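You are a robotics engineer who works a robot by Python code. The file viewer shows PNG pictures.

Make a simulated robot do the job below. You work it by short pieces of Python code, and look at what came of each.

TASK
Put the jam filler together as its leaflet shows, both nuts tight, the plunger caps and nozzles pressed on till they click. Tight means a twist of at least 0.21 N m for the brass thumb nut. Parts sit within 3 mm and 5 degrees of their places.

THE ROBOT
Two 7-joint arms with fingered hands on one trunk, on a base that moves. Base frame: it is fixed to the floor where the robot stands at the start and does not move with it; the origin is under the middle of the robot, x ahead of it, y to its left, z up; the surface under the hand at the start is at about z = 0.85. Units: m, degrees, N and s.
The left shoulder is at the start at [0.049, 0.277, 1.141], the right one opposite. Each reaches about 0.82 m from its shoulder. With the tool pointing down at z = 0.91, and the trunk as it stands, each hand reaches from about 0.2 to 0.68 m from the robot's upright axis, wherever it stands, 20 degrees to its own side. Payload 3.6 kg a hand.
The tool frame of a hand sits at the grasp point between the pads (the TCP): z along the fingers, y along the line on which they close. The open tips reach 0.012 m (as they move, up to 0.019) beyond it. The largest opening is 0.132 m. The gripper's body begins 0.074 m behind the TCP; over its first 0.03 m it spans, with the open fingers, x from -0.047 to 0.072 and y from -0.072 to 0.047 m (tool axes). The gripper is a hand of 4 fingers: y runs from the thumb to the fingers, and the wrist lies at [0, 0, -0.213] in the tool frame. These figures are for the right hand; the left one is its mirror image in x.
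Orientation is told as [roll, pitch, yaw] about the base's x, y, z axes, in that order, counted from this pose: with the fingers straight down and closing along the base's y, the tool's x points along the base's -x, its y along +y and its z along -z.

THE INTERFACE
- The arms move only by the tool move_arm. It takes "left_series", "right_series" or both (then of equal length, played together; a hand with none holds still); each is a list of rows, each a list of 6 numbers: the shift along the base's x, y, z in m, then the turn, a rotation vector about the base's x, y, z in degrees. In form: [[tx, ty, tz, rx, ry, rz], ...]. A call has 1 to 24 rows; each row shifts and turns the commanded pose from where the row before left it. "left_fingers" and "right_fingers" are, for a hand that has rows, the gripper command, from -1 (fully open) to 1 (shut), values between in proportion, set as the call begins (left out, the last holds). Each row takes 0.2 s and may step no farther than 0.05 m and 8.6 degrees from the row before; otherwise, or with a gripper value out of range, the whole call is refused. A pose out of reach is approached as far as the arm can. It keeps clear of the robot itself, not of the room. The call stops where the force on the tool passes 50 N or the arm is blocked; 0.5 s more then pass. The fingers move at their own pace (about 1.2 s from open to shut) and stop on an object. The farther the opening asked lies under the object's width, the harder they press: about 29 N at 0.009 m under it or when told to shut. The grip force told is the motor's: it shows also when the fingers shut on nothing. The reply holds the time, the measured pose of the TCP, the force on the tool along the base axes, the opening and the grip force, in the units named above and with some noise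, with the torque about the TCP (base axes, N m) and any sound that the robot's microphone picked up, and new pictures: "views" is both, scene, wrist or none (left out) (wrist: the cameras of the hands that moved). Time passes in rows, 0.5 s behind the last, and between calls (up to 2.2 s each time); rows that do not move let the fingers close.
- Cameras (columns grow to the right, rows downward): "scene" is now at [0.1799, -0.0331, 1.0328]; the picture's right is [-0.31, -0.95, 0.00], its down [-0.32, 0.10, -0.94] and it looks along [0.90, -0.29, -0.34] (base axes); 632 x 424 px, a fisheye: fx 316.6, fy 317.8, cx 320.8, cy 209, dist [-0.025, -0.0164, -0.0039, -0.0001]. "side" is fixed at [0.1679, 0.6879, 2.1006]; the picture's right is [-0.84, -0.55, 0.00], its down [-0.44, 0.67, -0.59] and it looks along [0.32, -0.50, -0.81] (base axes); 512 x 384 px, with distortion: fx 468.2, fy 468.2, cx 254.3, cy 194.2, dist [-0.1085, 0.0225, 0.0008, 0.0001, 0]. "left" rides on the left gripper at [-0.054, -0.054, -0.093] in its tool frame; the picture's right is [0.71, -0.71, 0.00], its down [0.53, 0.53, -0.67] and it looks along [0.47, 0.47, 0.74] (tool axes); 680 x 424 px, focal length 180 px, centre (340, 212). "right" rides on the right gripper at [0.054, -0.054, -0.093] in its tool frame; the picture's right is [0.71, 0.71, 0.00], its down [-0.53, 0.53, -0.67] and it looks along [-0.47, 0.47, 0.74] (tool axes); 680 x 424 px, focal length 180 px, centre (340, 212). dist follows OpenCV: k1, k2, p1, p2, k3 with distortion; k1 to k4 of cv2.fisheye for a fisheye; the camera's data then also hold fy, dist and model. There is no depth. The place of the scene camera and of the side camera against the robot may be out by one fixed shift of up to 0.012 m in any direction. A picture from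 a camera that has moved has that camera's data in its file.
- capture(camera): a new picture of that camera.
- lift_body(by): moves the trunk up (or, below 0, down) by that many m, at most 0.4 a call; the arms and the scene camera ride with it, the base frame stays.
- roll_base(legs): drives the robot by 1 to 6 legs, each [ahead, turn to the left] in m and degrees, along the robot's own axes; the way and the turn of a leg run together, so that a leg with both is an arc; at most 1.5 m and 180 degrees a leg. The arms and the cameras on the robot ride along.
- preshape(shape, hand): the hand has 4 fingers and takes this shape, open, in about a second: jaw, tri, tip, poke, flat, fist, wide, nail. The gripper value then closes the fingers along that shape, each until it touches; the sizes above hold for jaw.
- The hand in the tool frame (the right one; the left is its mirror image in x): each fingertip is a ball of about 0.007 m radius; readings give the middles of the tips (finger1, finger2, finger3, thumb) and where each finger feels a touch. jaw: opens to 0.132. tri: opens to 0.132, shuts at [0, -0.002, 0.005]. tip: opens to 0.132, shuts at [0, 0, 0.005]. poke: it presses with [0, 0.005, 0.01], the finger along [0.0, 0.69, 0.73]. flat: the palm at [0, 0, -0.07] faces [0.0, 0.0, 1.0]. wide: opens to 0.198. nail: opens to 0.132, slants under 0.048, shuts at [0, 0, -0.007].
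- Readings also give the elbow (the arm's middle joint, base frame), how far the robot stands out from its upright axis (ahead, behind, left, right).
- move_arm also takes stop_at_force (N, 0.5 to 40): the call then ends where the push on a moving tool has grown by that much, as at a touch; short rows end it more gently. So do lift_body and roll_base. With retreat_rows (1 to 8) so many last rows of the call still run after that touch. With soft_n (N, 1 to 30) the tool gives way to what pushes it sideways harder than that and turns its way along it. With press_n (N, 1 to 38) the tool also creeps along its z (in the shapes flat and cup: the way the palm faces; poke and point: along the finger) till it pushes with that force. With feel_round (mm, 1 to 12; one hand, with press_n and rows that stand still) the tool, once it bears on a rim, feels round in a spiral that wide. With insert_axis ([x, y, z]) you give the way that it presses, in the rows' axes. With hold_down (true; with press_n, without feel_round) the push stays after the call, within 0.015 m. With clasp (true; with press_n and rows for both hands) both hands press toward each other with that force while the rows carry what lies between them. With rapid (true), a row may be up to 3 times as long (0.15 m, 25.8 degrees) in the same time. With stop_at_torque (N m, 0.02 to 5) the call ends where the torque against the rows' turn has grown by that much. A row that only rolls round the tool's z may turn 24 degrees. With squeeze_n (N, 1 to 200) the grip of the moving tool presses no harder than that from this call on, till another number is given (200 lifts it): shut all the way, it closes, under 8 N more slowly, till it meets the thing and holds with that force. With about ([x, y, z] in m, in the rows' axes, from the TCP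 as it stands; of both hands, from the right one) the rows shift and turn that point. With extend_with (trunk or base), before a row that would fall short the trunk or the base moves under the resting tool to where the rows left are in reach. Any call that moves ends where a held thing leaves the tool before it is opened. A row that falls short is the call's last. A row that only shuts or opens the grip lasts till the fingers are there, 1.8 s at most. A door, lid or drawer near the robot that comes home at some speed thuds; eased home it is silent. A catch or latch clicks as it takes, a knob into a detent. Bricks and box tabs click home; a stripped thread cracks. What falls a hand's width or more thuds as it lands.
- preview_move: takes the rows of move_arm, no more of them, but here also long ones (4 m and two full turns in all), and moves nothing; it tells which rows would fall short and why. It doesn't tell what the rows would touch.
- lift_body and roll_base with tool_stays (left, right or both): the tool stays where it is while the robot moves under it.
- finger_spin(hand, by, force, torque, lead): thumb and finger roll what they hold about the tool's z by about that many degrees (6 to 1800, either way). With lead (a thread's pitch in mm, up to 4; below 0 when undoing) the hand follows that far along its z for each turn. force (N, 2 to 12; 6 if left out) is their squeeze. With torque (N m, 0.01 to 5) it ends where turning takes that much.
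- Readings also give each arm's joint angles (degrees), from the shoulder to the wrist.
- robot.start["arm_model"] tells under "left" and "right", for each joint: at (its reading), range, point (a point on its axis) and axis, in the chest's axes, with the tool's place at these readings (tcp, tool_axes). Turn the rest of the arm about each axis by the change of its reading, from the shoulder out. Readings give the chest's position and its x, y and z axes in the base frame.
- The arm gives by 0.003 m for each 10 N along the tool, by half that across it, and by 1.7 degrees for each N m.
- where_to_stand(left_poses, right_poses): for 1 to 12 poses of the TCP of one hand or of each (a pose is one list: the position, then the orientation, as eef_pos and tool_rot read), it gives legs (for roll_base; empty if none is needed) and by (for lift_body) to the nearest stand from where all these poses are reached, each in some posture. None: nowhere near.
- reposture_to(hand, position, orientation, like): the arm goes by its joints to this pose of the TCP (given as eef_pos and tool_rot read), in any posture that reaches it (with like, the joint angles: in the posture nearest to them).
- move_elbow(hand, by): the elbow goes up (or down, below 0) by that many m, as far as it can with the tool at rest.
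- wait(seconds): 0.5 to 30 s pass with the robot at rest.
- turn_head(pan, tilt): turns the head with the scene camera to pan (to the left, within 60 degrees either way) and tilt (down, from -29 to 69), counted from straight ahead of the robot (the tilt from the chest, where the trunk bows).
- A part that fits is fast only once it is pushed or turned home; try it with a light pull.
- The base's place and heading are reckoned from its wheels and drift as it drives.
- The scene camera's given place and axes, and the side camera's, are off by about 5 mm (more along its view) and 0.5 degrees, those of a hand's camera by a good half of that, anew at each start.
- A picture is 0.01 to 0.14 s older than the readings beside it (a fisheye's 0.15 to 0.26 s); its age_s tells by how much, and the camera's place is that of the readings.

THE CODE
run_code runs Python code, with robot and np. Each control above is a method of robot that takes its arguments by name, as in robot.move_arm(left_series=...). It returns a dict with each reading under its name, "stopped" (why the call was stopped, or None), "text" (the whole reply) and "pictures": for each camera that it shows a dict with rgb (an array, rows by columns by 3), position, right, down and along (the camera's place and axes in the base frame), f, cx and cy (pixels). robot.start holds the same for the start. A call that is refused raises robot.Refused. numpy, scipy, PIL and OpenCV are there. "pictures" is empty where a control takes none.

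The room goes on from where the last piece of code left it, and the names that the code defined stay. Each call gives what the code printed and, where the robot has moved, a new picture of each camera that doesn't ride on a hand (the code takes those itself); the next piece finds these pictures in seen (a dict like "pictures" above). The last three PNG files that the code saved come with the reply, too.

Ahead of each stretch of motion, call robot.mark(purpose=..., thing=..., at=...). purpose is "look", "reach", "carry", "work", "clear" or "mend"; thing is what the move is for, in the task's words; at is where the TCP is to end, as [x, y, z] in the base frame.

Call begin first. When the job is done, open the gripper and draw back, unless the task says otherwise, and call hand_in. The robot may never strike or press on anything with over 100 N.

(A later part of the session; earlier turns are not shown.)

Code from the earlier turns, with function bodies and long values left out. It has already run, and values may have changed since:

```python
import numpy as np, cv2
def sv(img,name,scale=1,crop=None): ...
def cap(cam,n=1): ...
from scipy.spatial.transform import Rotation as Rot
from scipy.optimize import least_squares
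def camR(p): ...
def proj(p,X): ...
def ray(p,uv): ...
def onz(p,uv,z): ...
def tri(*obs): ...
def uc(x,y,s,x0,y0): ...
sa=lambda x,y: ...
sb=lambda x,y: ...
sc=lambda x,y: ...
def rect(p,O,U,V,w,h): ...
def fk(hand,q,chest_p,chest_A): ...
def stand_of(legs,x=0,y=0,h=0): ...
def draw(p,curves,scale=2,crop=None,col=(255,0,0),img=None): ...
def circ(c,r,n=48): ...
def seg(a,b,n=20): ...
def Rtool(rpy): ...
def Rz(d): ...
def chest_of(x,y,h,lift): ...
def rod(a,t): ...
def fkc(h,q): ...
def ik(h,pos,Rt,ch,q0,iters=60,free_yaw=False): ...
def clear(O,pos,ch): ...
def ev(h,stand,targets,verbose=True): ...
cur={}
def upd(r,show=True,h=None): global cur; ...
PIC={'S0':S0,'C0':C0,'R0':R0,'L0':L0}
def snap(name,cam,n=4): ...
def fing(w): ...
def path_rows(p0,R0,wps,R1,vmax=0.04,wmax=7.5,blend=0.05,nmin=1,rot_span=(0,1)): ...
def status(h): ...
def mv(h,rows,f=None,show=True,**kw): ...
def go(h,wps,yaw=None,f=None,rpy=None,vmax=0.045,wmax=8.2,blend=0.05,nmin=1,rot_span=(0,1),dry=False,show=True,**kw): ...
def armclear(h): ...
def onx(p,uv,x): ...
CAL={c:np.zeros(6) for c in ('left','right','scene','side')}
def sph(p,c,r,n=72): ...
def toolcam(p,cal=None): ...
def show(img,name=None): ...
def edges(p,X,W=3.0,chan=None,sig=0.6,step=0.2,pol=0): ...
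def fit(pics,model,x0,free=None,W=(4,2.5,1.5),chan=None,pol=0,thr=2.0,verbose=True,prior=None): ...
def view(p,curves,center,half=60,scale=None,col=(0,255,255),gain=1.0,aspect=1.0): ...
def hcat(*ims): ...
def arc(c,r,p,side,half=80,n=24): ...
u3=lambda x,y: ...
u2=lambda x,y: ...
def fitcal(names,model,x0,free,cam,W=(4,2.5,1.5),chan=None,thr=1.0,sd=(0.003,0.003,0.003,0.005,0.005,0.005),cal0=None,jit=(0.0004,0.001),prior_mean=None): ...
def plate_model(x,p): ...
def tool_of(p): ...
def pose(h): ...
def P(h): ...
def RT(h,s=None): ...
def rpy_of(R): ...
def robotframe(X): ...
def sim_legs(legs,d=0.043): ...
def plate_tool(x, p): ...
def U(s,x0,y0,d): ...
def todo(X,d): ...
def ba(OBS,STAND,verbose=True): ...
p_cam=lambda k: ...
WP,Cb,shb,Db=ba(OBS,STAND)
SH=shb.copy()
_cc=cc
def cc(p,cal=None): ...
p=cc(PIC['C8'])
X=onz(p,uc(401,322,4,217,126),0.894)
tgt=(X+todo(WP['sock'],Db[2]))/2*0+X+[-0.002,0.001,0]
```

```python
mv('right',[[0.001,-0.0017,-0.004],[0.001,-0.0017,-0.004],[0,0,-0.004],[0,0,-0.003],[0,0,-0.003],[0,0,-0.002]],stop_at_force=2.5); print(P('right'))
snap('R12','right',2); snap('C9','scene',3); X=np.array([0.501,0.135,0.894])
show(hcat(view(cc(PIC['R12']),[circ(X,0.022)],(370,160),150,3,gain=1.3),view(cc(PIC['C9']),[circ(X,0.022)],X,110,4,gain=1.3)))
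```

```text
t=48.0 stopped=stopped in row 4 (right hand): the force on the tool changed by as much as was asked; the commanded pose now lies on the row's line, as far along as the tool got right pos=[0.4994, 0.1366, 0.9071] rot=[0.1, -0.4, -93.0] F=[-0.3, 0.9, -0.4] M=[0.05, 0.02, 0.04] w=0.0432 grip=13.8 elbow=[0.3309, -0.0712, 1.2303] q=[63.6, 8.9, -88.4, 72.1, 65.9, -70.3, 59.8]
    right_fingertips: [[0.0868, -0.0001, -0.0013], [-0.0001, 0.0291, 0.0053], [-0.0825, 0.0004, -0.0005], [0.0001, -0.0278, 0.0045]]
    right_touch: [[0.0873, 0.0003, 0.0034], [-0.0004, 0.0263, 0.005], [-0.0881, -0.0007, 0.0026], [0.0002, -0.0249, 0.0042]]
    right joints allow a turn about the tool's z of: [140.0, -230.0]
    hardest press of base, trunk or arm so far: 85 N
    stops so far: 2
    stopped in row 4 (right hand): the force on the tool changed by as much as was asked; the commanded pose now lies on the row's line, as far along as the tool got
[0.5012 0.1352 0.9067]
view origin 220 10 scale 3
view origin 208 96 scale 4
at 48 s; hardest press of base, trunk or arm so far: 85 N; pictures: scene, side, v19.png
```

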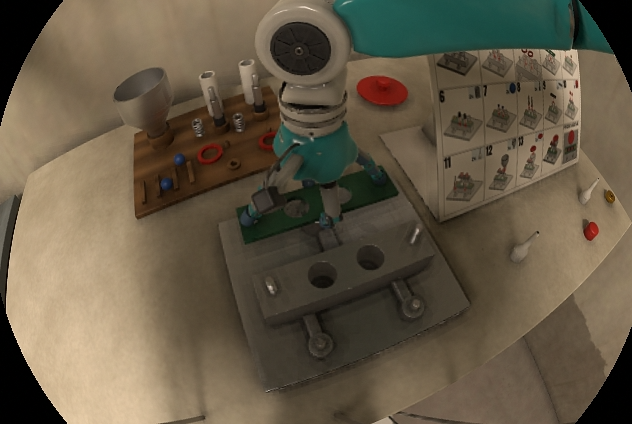

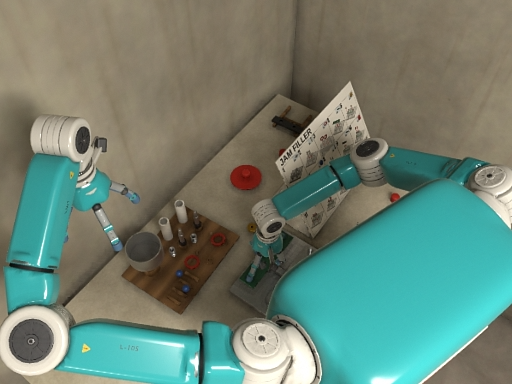

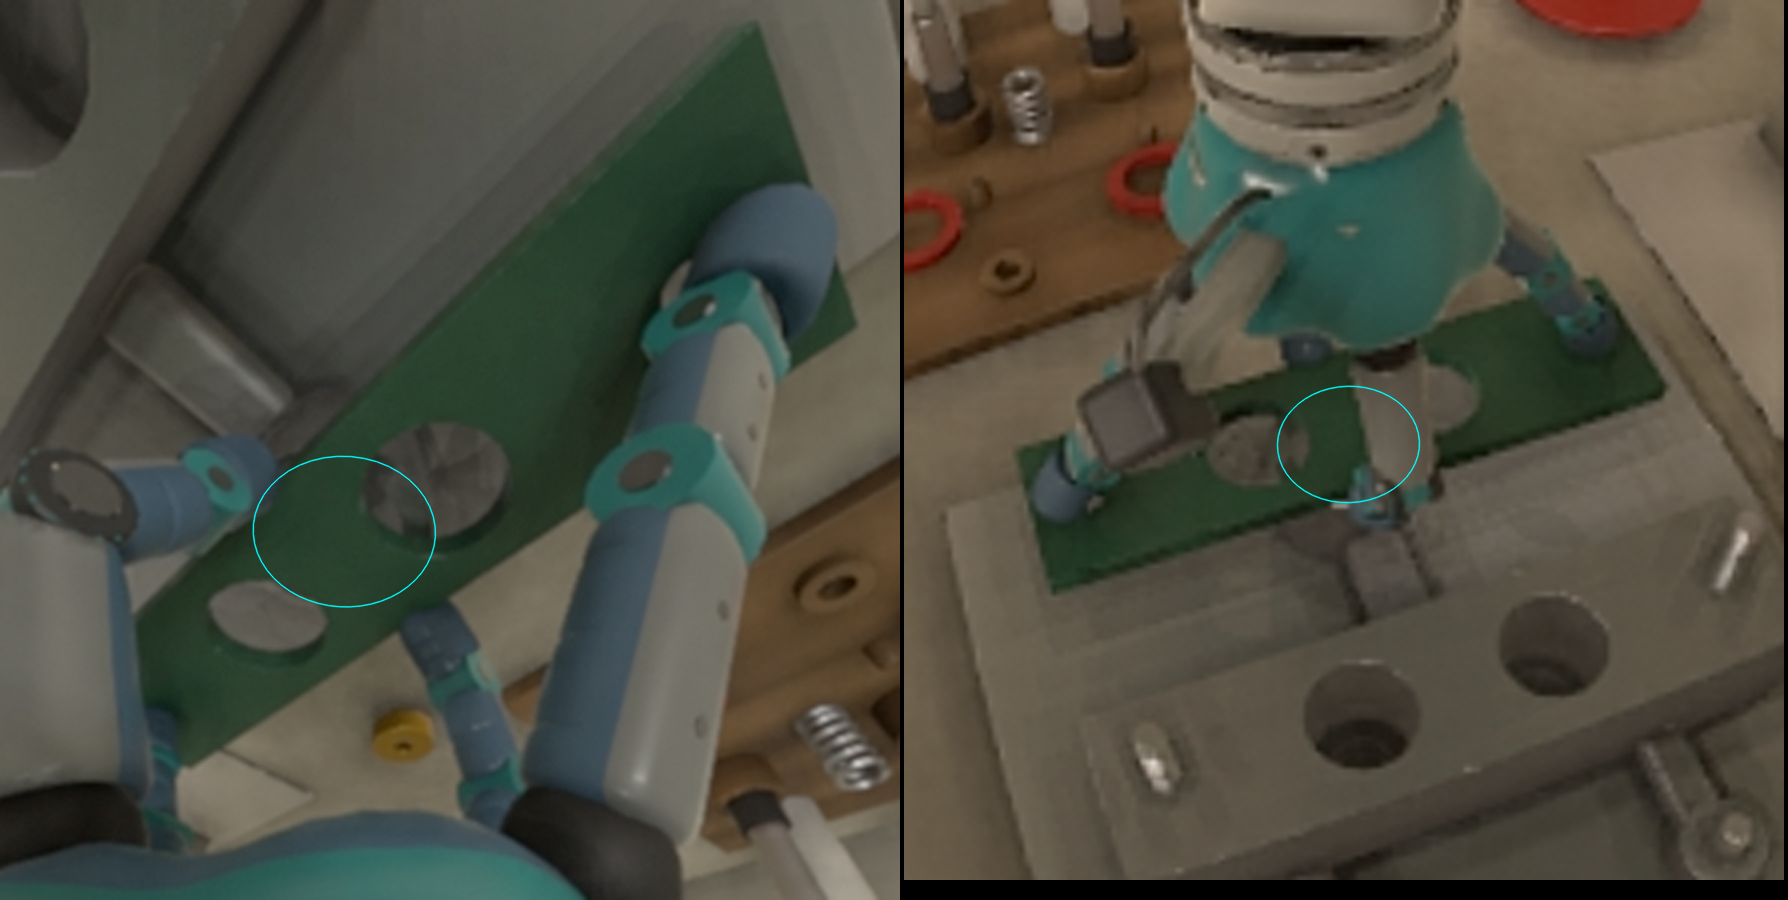

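```python
robot.mark(purpose='clear',thing='green clamp plate',at=[0.50,0.135,0.92])
mv('right',[[0,0,0],[0,0,0],[0,0,0.002],[0,0,0.004],[0,0,0.006]],f=fing(0.075)); print(P('right'))
snap('R13','right',2); snap('C10','scene',3)
show(hcat(view(cc(PIC['R13']),[circ(X,0.022)],(370,160),150,3,gain=1.3),view(cc(PIC['C10']),[circ(X,0.022)],X,110,4,gain=1.3)))
```

```text
t=50.3 stopped=None right pos=[0.5022, 0.1355, 0.9182] rot=[0.3, -0.4, -93.0] F=[0.6, -1.0, 0.4] M=[0.01, 0.01, 0.0] w=0.0741 grip=0.1 elbow=[0.332, -0.073, 1.2333] q=[64.4, 9.7, -87.7, 74.1, 66.3, -71.6, 60.5]
    right_fingertips: [[0.0958, 0.0003, -0.0087], [0.0004, 0.044, 0.0051], [-0.0968, 0.0005, -0.0098], [-0.0003, -0.0442, 0.0063]]
    right joints allow a turn about the tool's z of: [140.0, -230.0]
    hardest press of base, trunk or arm so far: 85 N
    stops so far: 2
[0.5027 0.1356 0.9182]
view origin 220 10 scale 3
view origin 208 96 scale 4
at 50 s; hardest press of base, trunk or arm so far: 85 N; pictures: scene, side, v20.png
```

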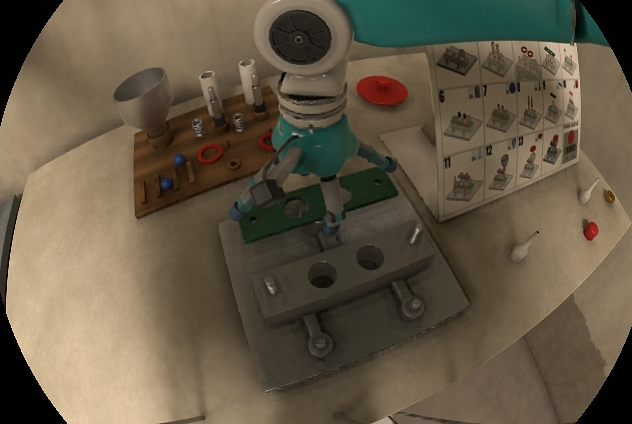

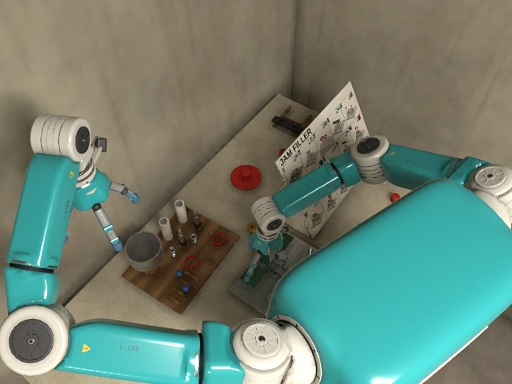

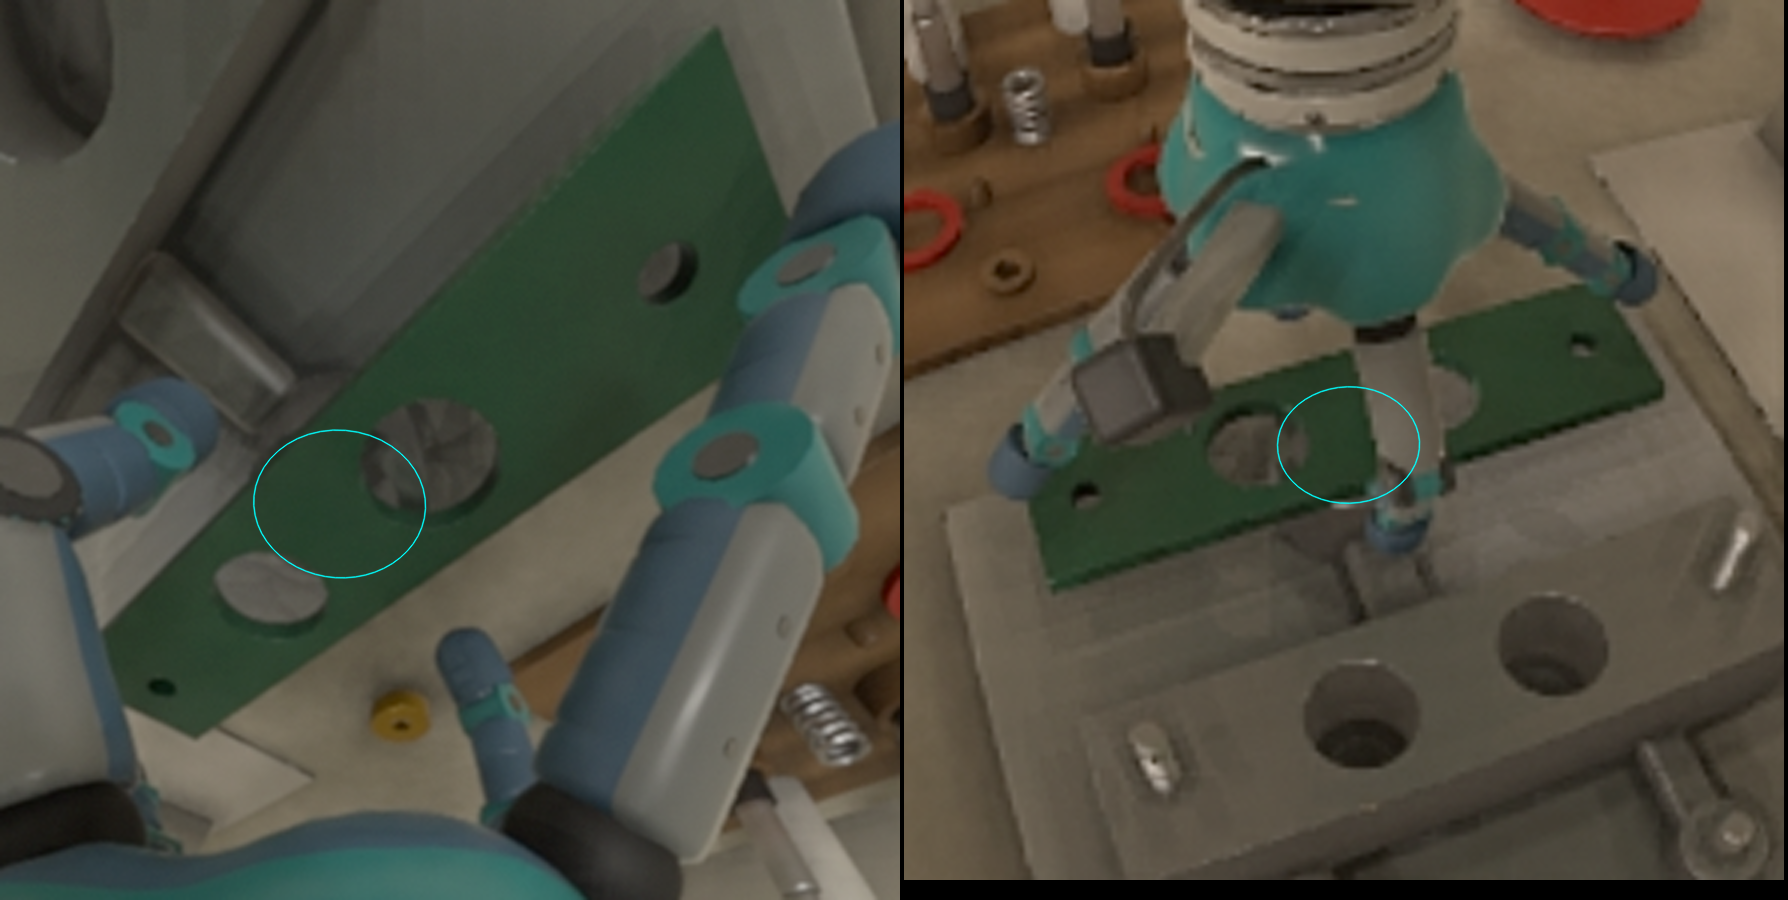

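```python
def sim_legs(legs,d=0.047,start=None):
    x,y,h=start or cur['robot x, y, heading']; h=np.radians(h); h0=h; out=[]
    for a,t in legs:
        for i in range(10):
            hh=h+np.radians(t)/20; x+=a/10*np.cos(hh); y+=a/10*np.sin(hh); h+=np.radians(t)/10; e=-d*(h-h0); out.append((x-e*np.sin(h),y+e*np.cos(h),np.degrees(h)))
    out=np.array(out); return out[-1],out[:,0].max()
print(sim_legs([[0,-25],[0.135,0],[0,57]],start=(0.0023,-0.0017,-0.1)),'was 0.139,-0.0847')
print(sim_legs([[-0.13,0],[0.14,54]],start=(0.139,-0.0847,31.8)),'was 0.1354,-0.046')
print(sim_legs([[0.212,6],[0.0223,-114.3]],start=(0.1354,-0.046,85.0)),'was 0.184,0.263')
for legs in ([[-0.13,0],[0,-26],[0.125,12]],[[-0.14,0],[0,-27],[0.13,13]],[[-0.14,-4],[0,-26],[0.125,16]]): print(legs,sim_legs(legs))
robot.mark(purpose='clear',thing='green clamp plate',at=[0.34,-0.10,1.17])
go('right',[[0.50,0.135,1.05],[0.34,-0.10,1.17]],yaw=-45,blend=0.09,rot_span=(0.2,1)); print(armclear('right'))
```

```text
(array([ 0.1384, -0.0813, 31.9   ]), np.float64(0.13842316307383376)) was 0.139,-0.0847
(array([ 0.1426, -0.041 , 85.8   ]), np.float64(0.14258656181329066)) was 0.1354,-0.046
(array([  0.1936,   0.2578, -23.3   ]), np.float64(0.19355943208917534)) was 0.184,0.263
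[[-0.13, 0], [0, -26], [0.125, 12]] (array([  0.1272,   0.2541, -37.7   ]), np.float64(0.1370963862865857))
[[-0.14, 0], [0, -27], [0.13, 13]] (array([  0.1208,   0.2539, -37.7   ]), np.float64(0.13618072369324613))
[[-0.14, -4], [0, -26], [0.125, 16]] (array([  0.1169,   0.2596, -37.7   ]), np.float64(0.13633442679295327))
t=53.2 stopped=None right pos=[0.3376, -0.1016, 1.1704] rot=[-0.1, 0.3, -45.0] F=[-0.6, -0.7, -0.1] M=[0.02, 0.0, 0.04] w=0.0741 grip=0.1 elbow=[0.1264, -0.295, 1.4196] q=[72.5, 77.0, -70.0, 133.6, 92.3, -83.0, 3.5]
    right_fingertips: [[0.0958, 0.0003, -0.0087], [0.0004, 0.044, 0.0051], [-0.0968, 0.0005, -0.0098], [-0.0003, -0.0442, 0.0063]]
    right joints allow a turn about the tool's z of: [160.0, -170.0]
    hardest press of base, trunk or arm so far: 85 N
    stops so far: 2
[0.218 0.162 0.324]
at 53 s; hardest press of base, trunk or arm so far: 85 N; pictures: scene, side
```

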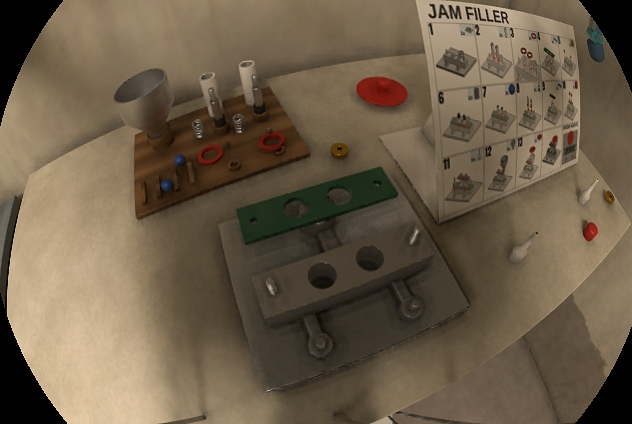

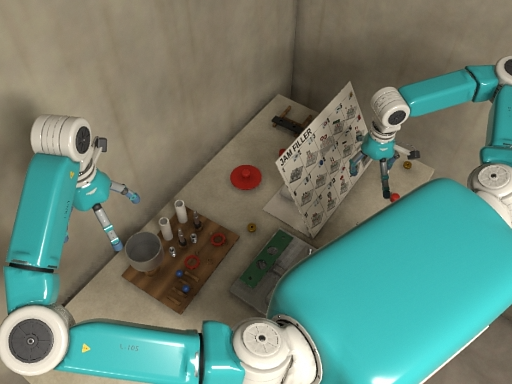

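```python
robot.mark(purpose='mend',thing='barrel',at=[0.81,0.137,0.94])
upd(robot.roll_base(legs=[[-0.15,0],[0,-31]]),False); print(cur['robot x, y, heading'],cur['stopped'])
h0=cur['robot x, y, heading'][2]
for a in (0.14,0.15,0.16,0.17):
    print(a,sim_legs([[a,0],[0,-37-h0]]),sim_legs([[a,-37-h0]]))
```

```text
[0.0233, 0.353, -54.4] None
0.14 (array([  0.0962,   0.2278, -37.    ]), np.float64(0.10479721582202049)) (array([  0.1121,   0.2418, -37.    ]), np.float64(0.11211669115467165))
0.15 (array([  0.102 ,   0.2196, -37.    ]), np.float64(0.11061844552359341)) (array([  0.1191,   0.2347, -37.    ]), np.float64(0.11907430394774836))
0.16 (array([  0.1078,   0.2115, -37.    ]), np.float64(0.11643967522516634)) (array([  0.126 ,   0.2275, -37.    ]), np.float64(0.12603191674082506))
0.17 (array([  0.1137,   0.2034, -37.    ]), np.float64(0.12226090492673923)) (array([  0.133 ,   0.2204, -37.    ]), np.float64(0.13298952953390175))
at 56 s; hardest press of base, trunk or arm so far: 85 N; pictures: scene, side
```

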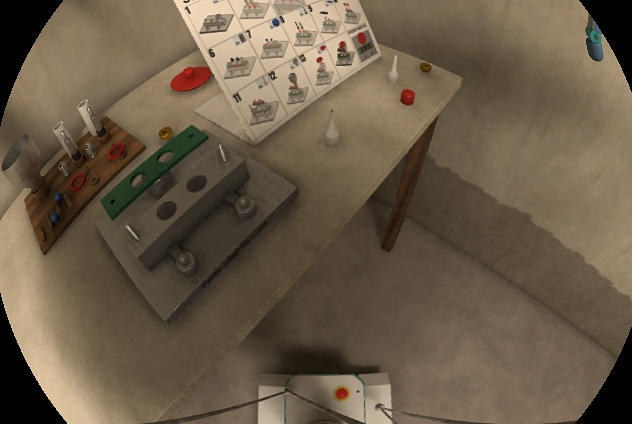

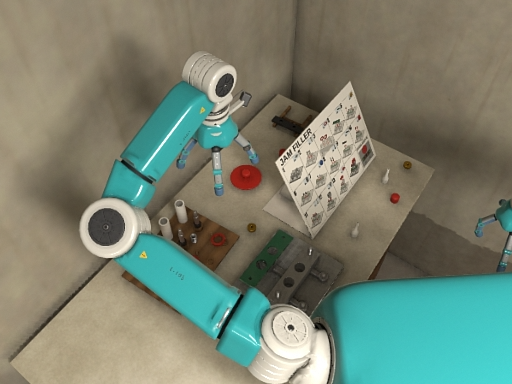

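```python
robot.mark(purpose='reach',thing='barrel',at=[0.81,0.137,0.94])
legs=[[0.03,7],[0.123,11]]; print(sim_legs(legs))
upd(robot.roll_base(legs=legs),False); print(cur['robot x, y, heading'],cur['stopped'])
print(cur['right_eef_pos'],cur['left_eef_pos'])
upd(robot.lift_body(by=-0.10),False); status('left'); print(cur['robot x, y, heading'],cur['chest position'],cur['right_eef_pos'])
snap('C11','scene',6)
show(cv2.resize(PIC['C11']['rgb'],None,fx=2.5,fy=2.5,interpolation=cv2.INTER_CUBIC))
```

```text
(array([  0.1249,   0.2358, -36.4   ]), np.float64(0.12485769674877636))
[0.1333, 0.242, -36.5] None
[0.2303, -0.1741, 1.1694] [0.687, 0.2885, 1.3794]
t=60.5 stopped=None left pos=[0.6879, 0.2892, 1.2797] rot=[0.1, 0.5, -34.3] F=[-0.9, -0.2, 0.1] M=[-0.02, 0.0, -0.02] w=0.1319 grip=0.0 elbow=[0.6181, 0.5371, 1.3685] q=[83.1, 78.2, -48.5, 97.7, -73.3, 114.8, -44.1]
    left_fingertips: [[-0.0735, -0.0001, 0.005], [0.0003, 0.0731, 0.0049], [0.0735, -0.0006, 0.0045], [-0.0003, -0.0734, 0.0057]]
    hardest press of base, trunk or arm so far: 85 N
    stops so far: 2
[0.1333, 0.242, -36.5] [0.1315, 0.24, 1.2749] [0.2314, -0.1752, 1.0697]
at 60 s; hardest press of base, trunk or arm so far: 85 N; pictures: scene, side, v21.png
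```

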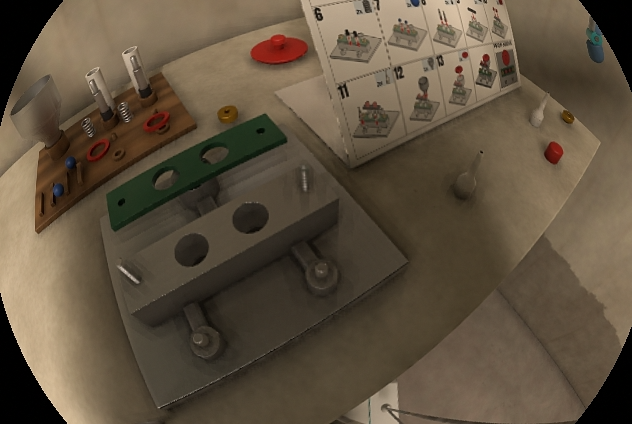

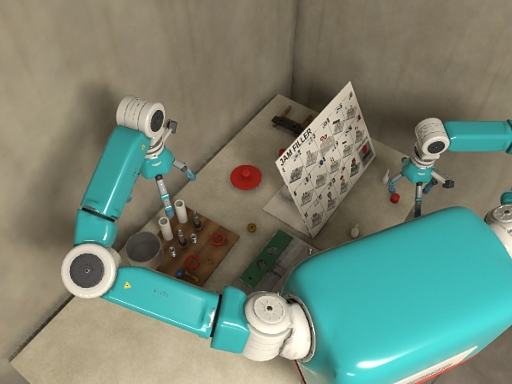

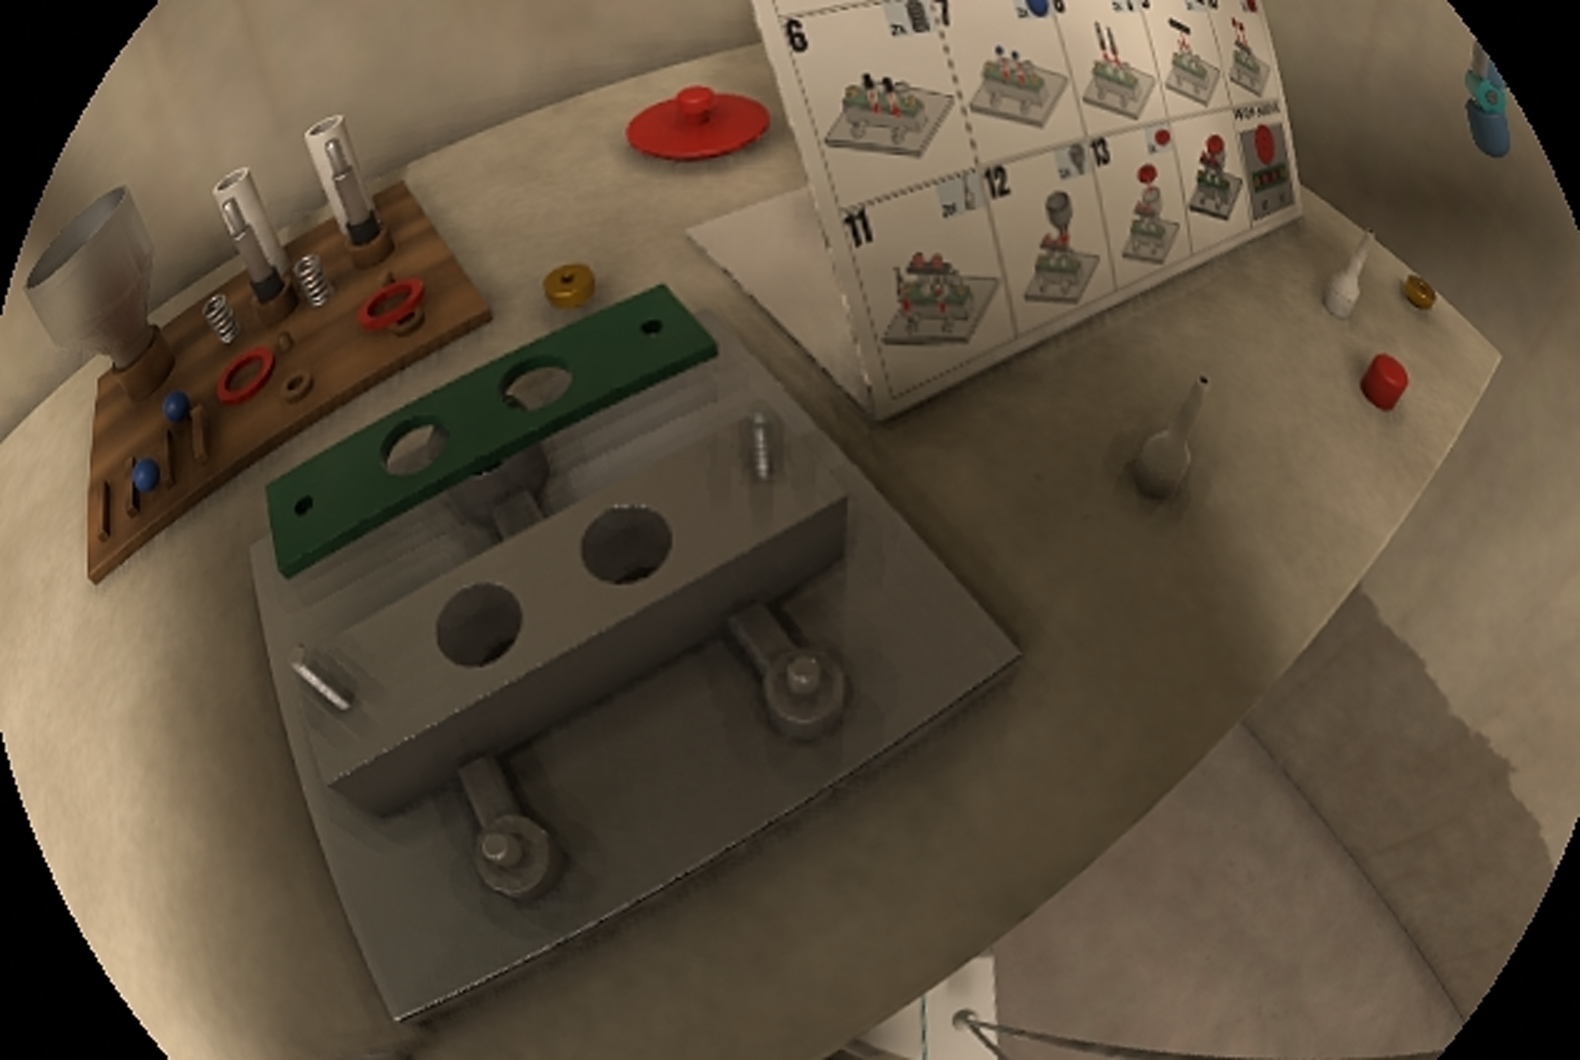

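```python
def localize(p,obs,d0=(0,0,0)):
    def res(d): return np.concatenate([proj(p,todo(WP[k],d))[0]-uv for k,uv in obs.items()])
    s=least_squares(res,d0,loss='soft_l1',x_scale=1e-3); print('drift',s.x[:2],np.degrees(s.x[2]),{k:r.round(1).tolist() for k,r in zip(obs,s.fun.reshape(-1,2))}); return s.x
p=cc(PIC['C11'])
DA=localize(p,U(2.5,0,0,dict(hL=(479,624),hR=(626,544),pL=(499,847),pR=(803,670),bNL=(397,1019),bNR=(1020,655),bFL=(250,549),kNL=(330,785),kNR=(848,494),ball1=(176,407),ball2=(145,475),bar1=(231,179),bar2=(325,125),nut1=(568,277),tNL=(90,573),noz1=(1204,380),leafBL=(880,417))))
A={k:todo(X,DA) for k,X in WP.items()}
for k in ('hL','hR','sock','sL','sR','bar1','bar2','ball1','ball2','nut1'): print(k,A[k])
for k,pts in (('R0',[(445,335),(455,243)]),('R3',[(432,325),(517,288)]),('R4',[(460,337),(556,317)]),('R7',[(488,348),(585,339)])):
    t=toolcam(PIC[k]); print(k,PIC[k]['state']['right_gripper_width'],[onx(t,uc(*uv,2,0,0),0.008) for uv in pts])
```

```text
drift [0.005  0.0032] -0.7517499759497798 {'hL': [0.5, 0.8], 'hR': [0.2, 0.3], 'pL': [-0.2, -1.0], 'pR': [-0.4, -0.6], 'bNL': [-0.1, 0.1], 'bNR': [-0.4, -1.0], 'bFL': [1.2, -0.3], 'kNL': [0.3, -0.7], 'kNR': [-0.6, 0.9], 'ball1': [1.3, 0.9], 'ball2': [1.4, 0.6], 'bar1': [0.8, 1.4], 'bar2': [0.2, 1.3], 'nut1': [0.4, 1.4], 'tNL': [1.0, 1.6], 'noz1': [-0.7, 0.5], 'leafBL': [0.1, 2.6]}
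hL [0.411  0.1681 0.9046]
hR [0.4086 0.1121 0.9042]
sock [0.5    0.1351 0.8938]
sL [0.4155 0.2215 0.9374]
sR [0.4055 0.058  0.9355]
bar1 [0.8087 0.2128 0.9441]
bar2 [0.809  0.1382 0.9447]
ball1 [0.6965 0.2971 0.8708]
ball2 [0.6526 0.325  0.8712]
nut1 [0.6095 0.0494 0.8644]
R0 0.1318 [array([ 0.008 , -0.0583, -0.0414]), array([ 0.008 , -0.0683, -0.016 ])]
R3 0.0935 [array([ 0.008 , -0.0606, -0.0411]), array([ 0.008 , -0.0548, -0.0152])]
R4 0.0644 [array([ 0.008 , -0.0566, -0.0398]), array([ 0.008 , -0.0449, -0.0149])]
R7 0.0439 [array([ 0.008 , -0.0522, -0.0382]), array([ 0.008 , -0.0366, -0.0147])]
at 60 s; hardest press of base, trunk or arm so far: 85 N; pictures: none, as the robot has not moved
```

```python
robot.mark(purpose='reach',thing='first barrel',at=[0.809,0.138,0.938])
snap('L4','left')
go('left',[[0.808,0.14,1.09],[0.808,0.138,0.995]],yaw=-45,f=fing(0.05),blend=0.08); print(P('left'))
snap('L5','left'); snap('C12','scene')
p=cc(PIC['L5']); show(draw(p,[circ(A['bar1'],0.014),circ(A['bar2'],0.014)],2,col=(0,255,255)))
```

```text
t=63.5 stopped=None left pos=[0.8086, 0.1386, 0.9959] rot=[0.1, 0.0, -44.9] F=[-0.2, -0.2, 0.0] M=[0.02, 0.0, -0.02] w=0.0493 grip=0.1 elbow=[0.6316, 0.3633, 1.2511] q=[75.2, 41.8, -73.4, 48.9, -91.0, 82.1, -77.0]
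    left_fingertips: [[-0.0325, 0.0001, 0.0048], [-0.0004, 0.0324, 0.0043], [0.0316, 0.0009, 0.0048], [0.0005, -0.0316, 0.0051]]
    left joints allow a turn about the tool's z of: [90.0, -250.0]
    hardest press of base, trunk or arm so far: 85 N
    stops so far: 2
[0.808  0.1395 0.9971]
at 64 s; hardest press of base, trunk or arm so far: 85 N; pictures: scene, side, v22.png
```

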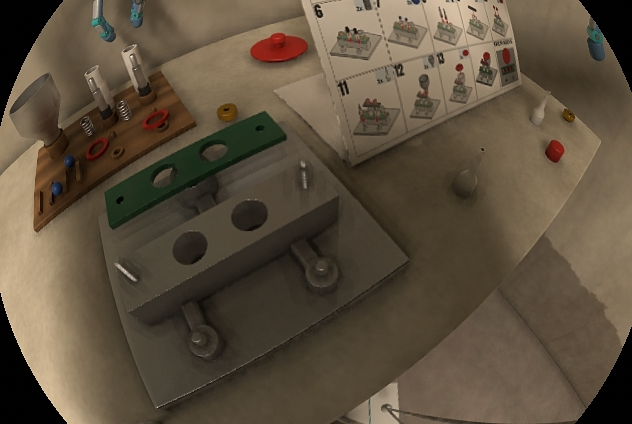

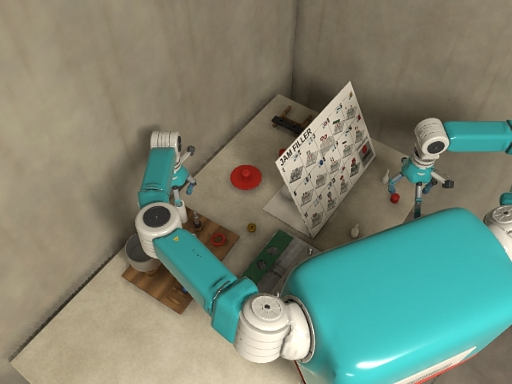

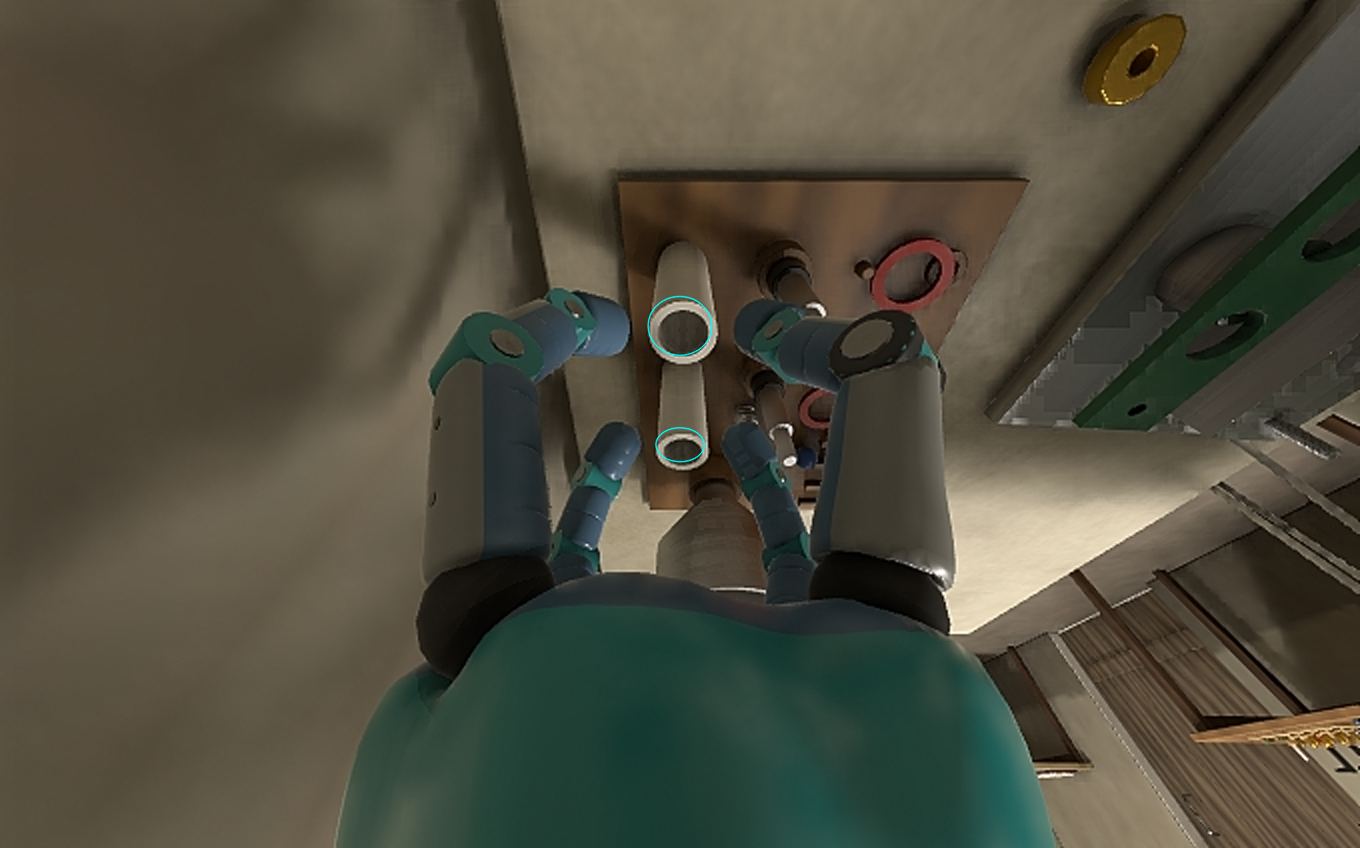

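```python
def sides(p,c,r,z0,z1,n=12):
    """the two outline edges of an upright cylinder"""
    d=(p['position']-np.array([c[0],c[1],0]))[:2]; D=np.linalg.norm(d); a=np.arctan2(d[1],d[0]); b=np.arccos(min(1,r/D))
    return [seg([c[0]+r*np.cos(a+s*b),c[1]+r*np.sin(a+s*b),z0],[c[0]+r*np.cos(a+s*b),c[1]+r*np.sin(a+s*b),z1],n) for s in (1,-1)]
def bar2_model(x,p):
    out=[]
    for c in (x[0:2],x[2:4]):
        C=[c[0],c[1],x[4]]; out+=[circ(C,x[6],32),arc(C,x[5],p,-1,85)]+sides(p,c,x[5],x[4]-0.06,x[4]-0.005)
    return out+([arc([x[0],x[1],x[7]],x[5],p,1,70)] if p['cam']!='scene' else [])
pL5=cc(PIC['L5']); pC=cc(PIC['C12'])
xb=fit([pL5,pC],bar2_model,[0.808,0.139,0.808,0.214,0.948,0.014,0.0098,0.86],W=(3,2,1.5))
show(hcat(view(pL5,bar2_model(xb,pL5),(342,175),65,6),view(pC,bar2_model(xb,pC),A['bar2'],50,8)))
```

```text
fit [0.8076 0.14   0.8073 0.2152 0.9474 0.015  0.0111 0.8653] n 348 mad 0.14
view origin 277 110 scale 6
view origin 78 0 scale 8
at 64 s; hardest press of base, trunk or arm so far: 85 N; pictures: v23.png
```

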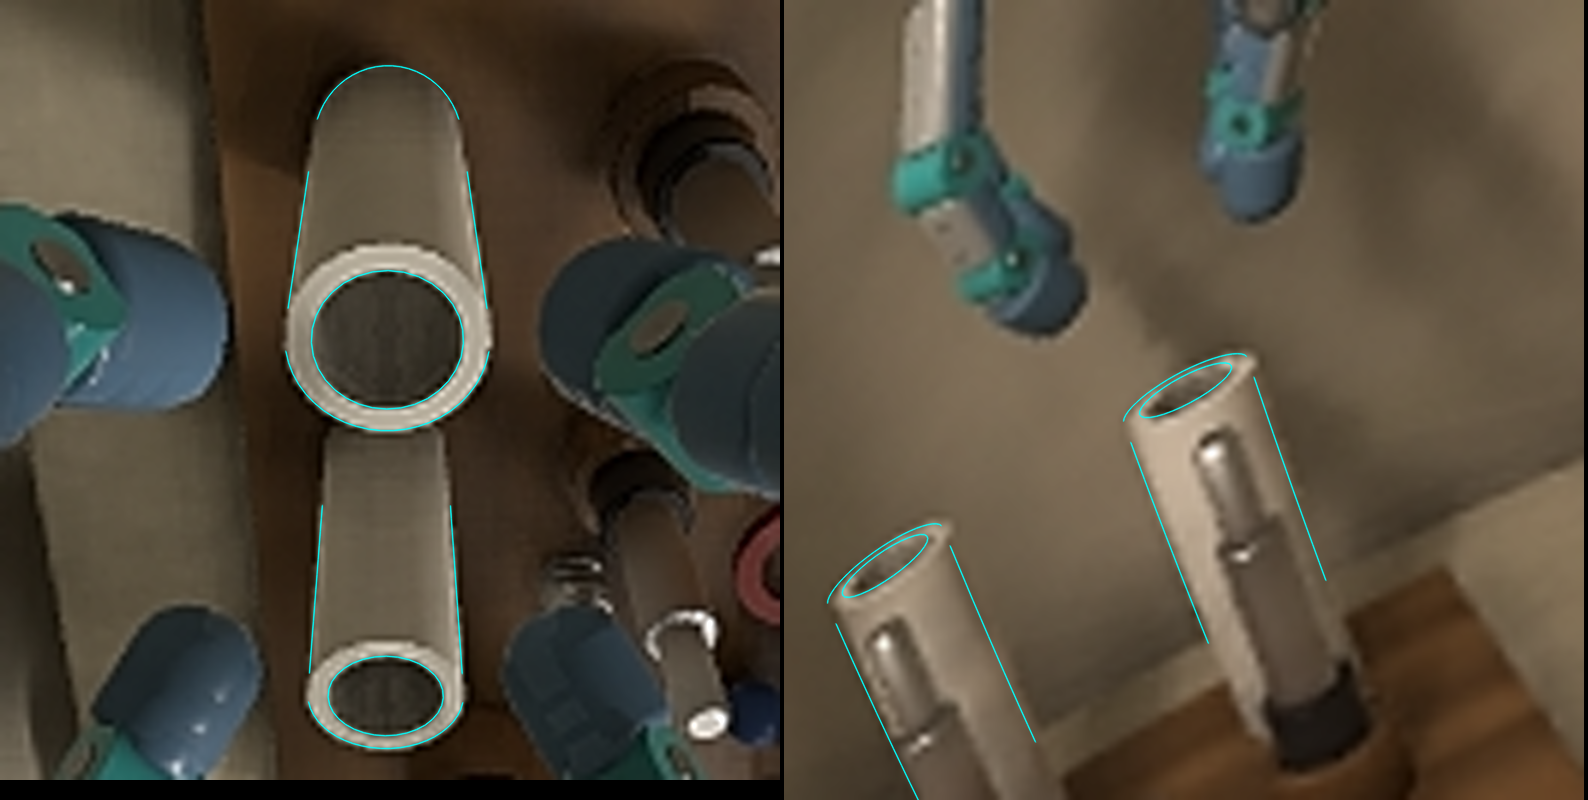

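```python
go('left',[0.8076,0.1400,0.939],yaw=-45,vmax=0.025); print(P('left'))
snap('L6','left'); p6=cc(PIC['L6'])
def bar1_model(x,p): 
    C=[x[0],x[1],x[2]]; return [circ(C,x[4],32),circ(C,x[3],32)]
x6=fit([p6],bar1_model,[0.8076,0.14,0.9474,0.015,0.0111],free=[0,1,2],W=(4,2,1.5))
x6b=fit([p6,pL5],bar1_model,[0.8076,0.14,0.9474,0.015,0.0111],W=(4,2,1.5))
show(view(p6,bar1_model(x6,p6),(342,205),70,6))
```

```text
t=64.7 stopped=None left pos=[0.8067, 0.1372, 0.9375] rot=[0.0, 0.2, -45.4] F=[0.2, 0.6, 1.0] M=[-0.01, 0.03, -0.02] w=0.0494 grip=0.1 elbow=[0.6217, 0.3482, 1.222] q=[71.1, 37.2, -74.5, 42.8, -92.2, 76.8, -80.1]
    left_fingertips: [[-0.0325, 0.0001, 0.0048], [-0.0004, 0.0324, 0.0043], [0.0316, 0.0009, 0.0048], [0.0005, -0.0316, 0.0051]]
    left joints allow a turn about the tool's z of: [90.0, -250.0]
    hardest press of base, trunk or arm so far: 85 N
    stops so far: 2
[0.8065 0.1383 0.9375]
fit [0.8079 0.1385 0.9459 0.015  0.0111] n 66 mad 0.1
fit [0.8079 0.1442 0.9396 0.016  0.0119] n 131 mad 0.27
view origin 272 135 scale 6
at 65 s; hardest press of base, trunk or arm so far: 85 N; pictures: scene, side, v24.png
```

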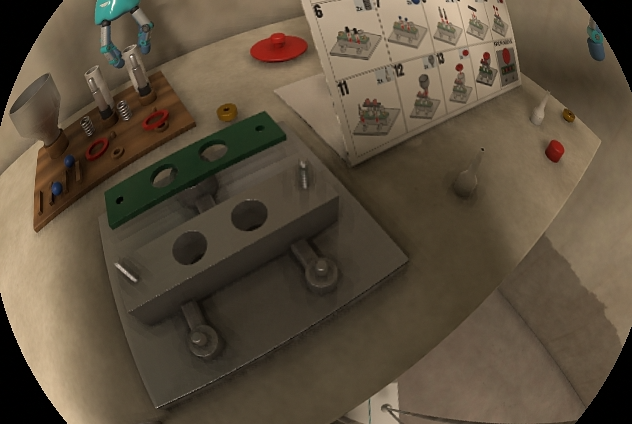

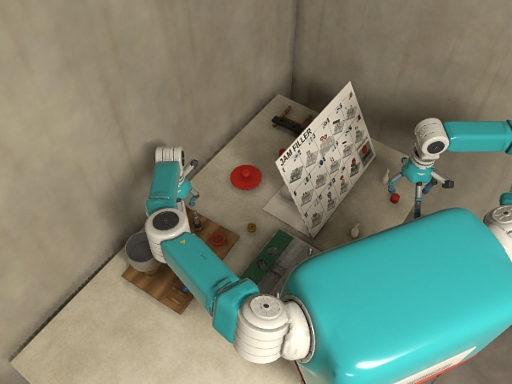

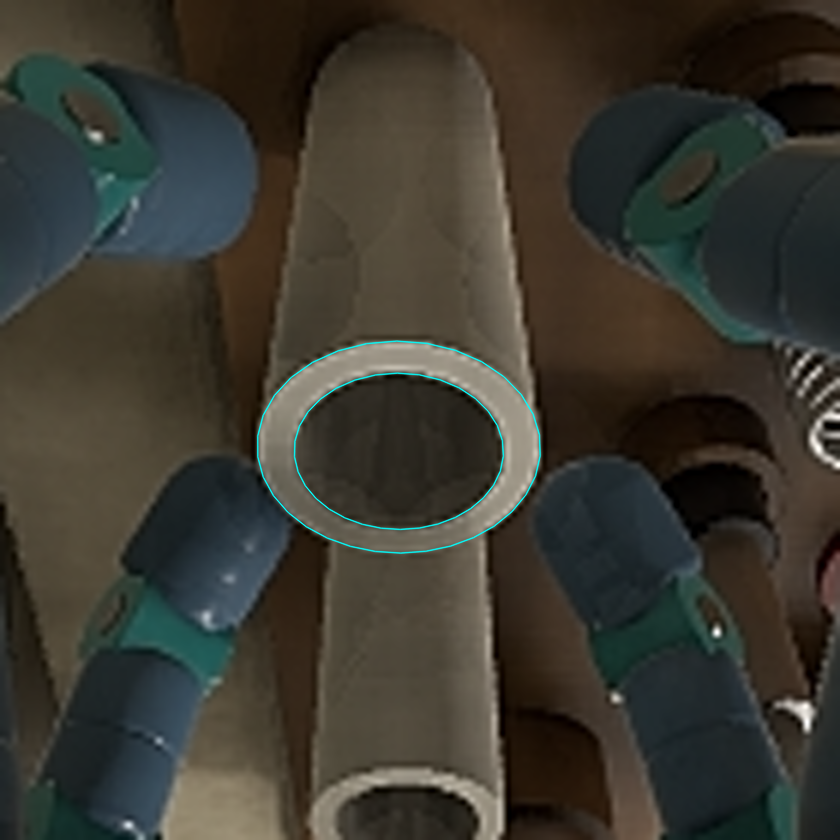

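```python
mv('left',[[0.0013,0.0004,0],[0,0,0],[0,0,0],[0,0,0]],f=1.0,squeeze_n=14)
snap('L7','left'); t7=toolcam(PIC['L7'])
def tube_tool(x,p,bottom=True):
    # top centre (x0..2), tilt (3,4), r (5), rin (6), length (7) in the tool frame
    R=Rot.from_rotvec([x[3],x[4],0]).as_matrix(); c=np.array(x[:3]); q={'position':R.T@(p['position']-c)}
    out=[circ([0,0,0],x[5],32),circ([0,0,0],x[6],32)]+sides(q,[0,0],x[5],0.02,x[7]-0.003,16)+[arc([0,0,x[7]],x[5],q,1,70)]
    return [X@R.T+c for X in out]
xt=fit([t7],tube_tool,[0,0,-0.0085,0,0,0.015,0.0111,0.085],free=[0,1,2,3,4,7],W=(4,2,1.5))
show(view(t7,tube_tool(xt,t7),(342,195),70,6,gain=1.4))
```

```text
t=65.9 stopped=None left pos=[0.809, 0.1389, 0.9374] rot=[0.1, 0.2, -45.4] F=[0.2, 0.4, 0.9] M=[0.0, 0.0, 0.01] w=0.0232 grip=12.7 elbow=[0.6217, 0.3482, 1.222] q=[71.1, 37.1, -74.4, 42.3, -92.1, 76.7, -80.6]
    left_mean force: [0.01, -0.32, 0.12]
    left_fingertips: [[-0.0203, 0.0001, 0.006], [-0.0003, 0.0196, 0.0065], [0.0199, 0.0006, 0.0058], [-0.0006, -0.0197, 0.0059]]
    left_touch: [[-0.0135, -0.0003, 0.0058], [0.0002, 0.0145, 0.0059], [0.0147, 0.0003, 0.0051], [0.0003, -0.014, 0.006]]
    left joints allow a turn about the tool's z of: [90.0, -250.0]
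    hardest press of base, trunk or arm so far: 85 N
    stops so far: 2
fit [-0.001  -0.0008 -0.0082 -0.0125  0.0117  0.015   0.0111  0.0849] n 115 mad 0.11
view origin 272 125 scale 6
at 66 s; hardest press of base, trunk or arm so far: 85 N; pictures: scene, side, v25.png
```

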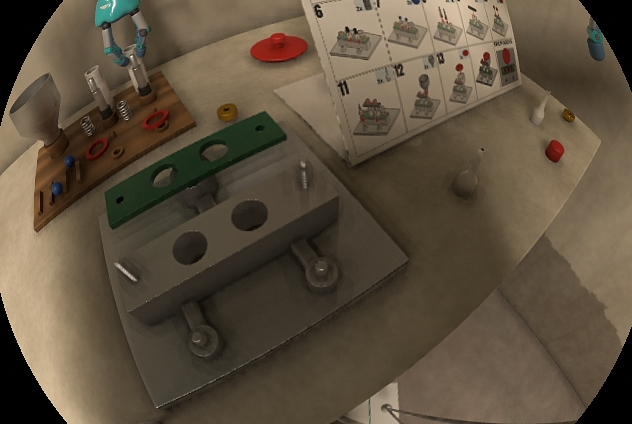

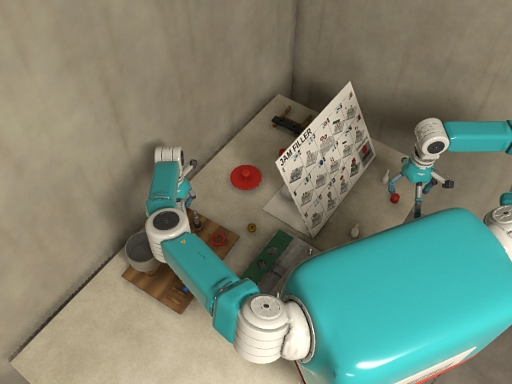

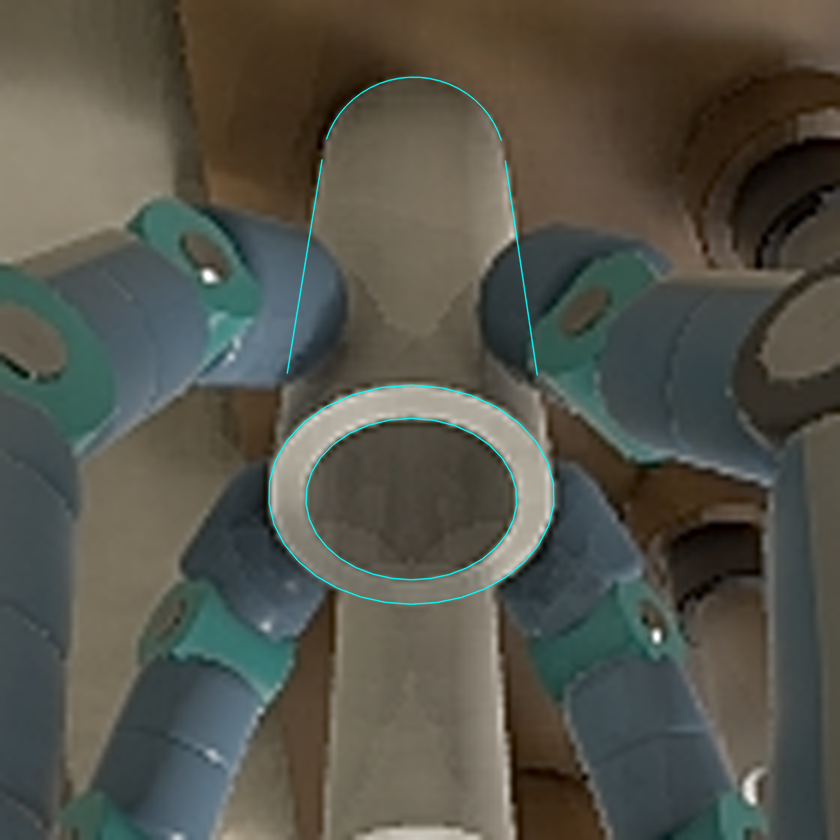

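```python
def cal_shift_tool(cam,dv):
    t=toolcam({'cam':cam},np.zeros(6)); CAL[cam][:3]+=camR(t)@np.asarray(dv)
cal_shift_tool('left',[0.001,0.0008,0]); print(CAL['left'])
robot.mark(purpose='carry',thing='first barrel',at=[0.4086,0.112,0.945])
p0=P('left')
rows=[[0,0,0.006,0,0,0],[0,0,0.014,0,0,0]]+path_rows(p0+[0,0,0.02],RT('left'),[[p0[0],p0[1],1.075],[0.46,0.135,1.075],[0.4086,0.112,1.03],[0.4086,0.112,0.998]],Rtool([0,0,-45]),0.045,8,blend=[0.035,0.05,0.02])[1:]
d=np.array(rows).sum(0); rows[2]=(np.array(rows[2])+np.r_[np.array([0.4086,0.112,0.998])-p0-d[:3],0,0,0]).tolist(); print(len(rows),np.linalg.norm(np.array(rows)[:,:3],axis=1).max())
mv('left',rows); print(P('left'))
snap('L8','left'); snap('C13','scene')
pl=cc(PIC['L8']); pC=cc(PIC['C13']); cur_h=[circ(A['hR']+[0,0,0.002],0.0155),circ(A['hL']+[0,0,0.002],0.0155)]
show(hcat(view(pl,cur_h,(342,175),75,6,gain=1.4),view(pC,cur_h,A['hR']+[0,0.02,0.03],75,6,gain=1.6)))
```

```text
[ 0.0003  0.002   0.     -0.0051 -0.0031 -0.0047]
16 0.04223653321288739
t=69.5 stopped=None left pos=[0.409, 0.1123, 0.9969] rot=[0.3, 0.0, -44.8] F=[0.3, 0.7, 0.6] M=[-0.01, 0.0, -0.05] w=0.0253 grip=13.7 elbow=[0.6111, 0.317, 1.2386] q=[76.9, 31.9, -79.7, 121.5, -102.1, 86.1, 6.3]
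    left_fingertips: [[-0.0181, -0.0002, 0.0051], [-0.0007, 0.0175, 0.0047], [0.0174, 0.0, 0.0047], [0.0001, -0.0185, 0.0052]]
    left_touch: [[-0.0157, 0.0003, 0.0045], [0.0005, 0.0132, 0.0051], [0.0138, 0.0002, 0.0051], [0.0002, -0.0145, 0.0051]]
    left joints allow a turn about the tool's z of: [180.0, -170.0]
    hardest press of base, trunk or arm so far: 85 N
    stops so far: 2
[0.409  0.114  0.9964]
view origin 267 100 scale 6
view origin 142 130 scale 6
at 70 s; hardest press of base, trunk or arm so far: 85 N; pictures: scene, side, v26.png
```

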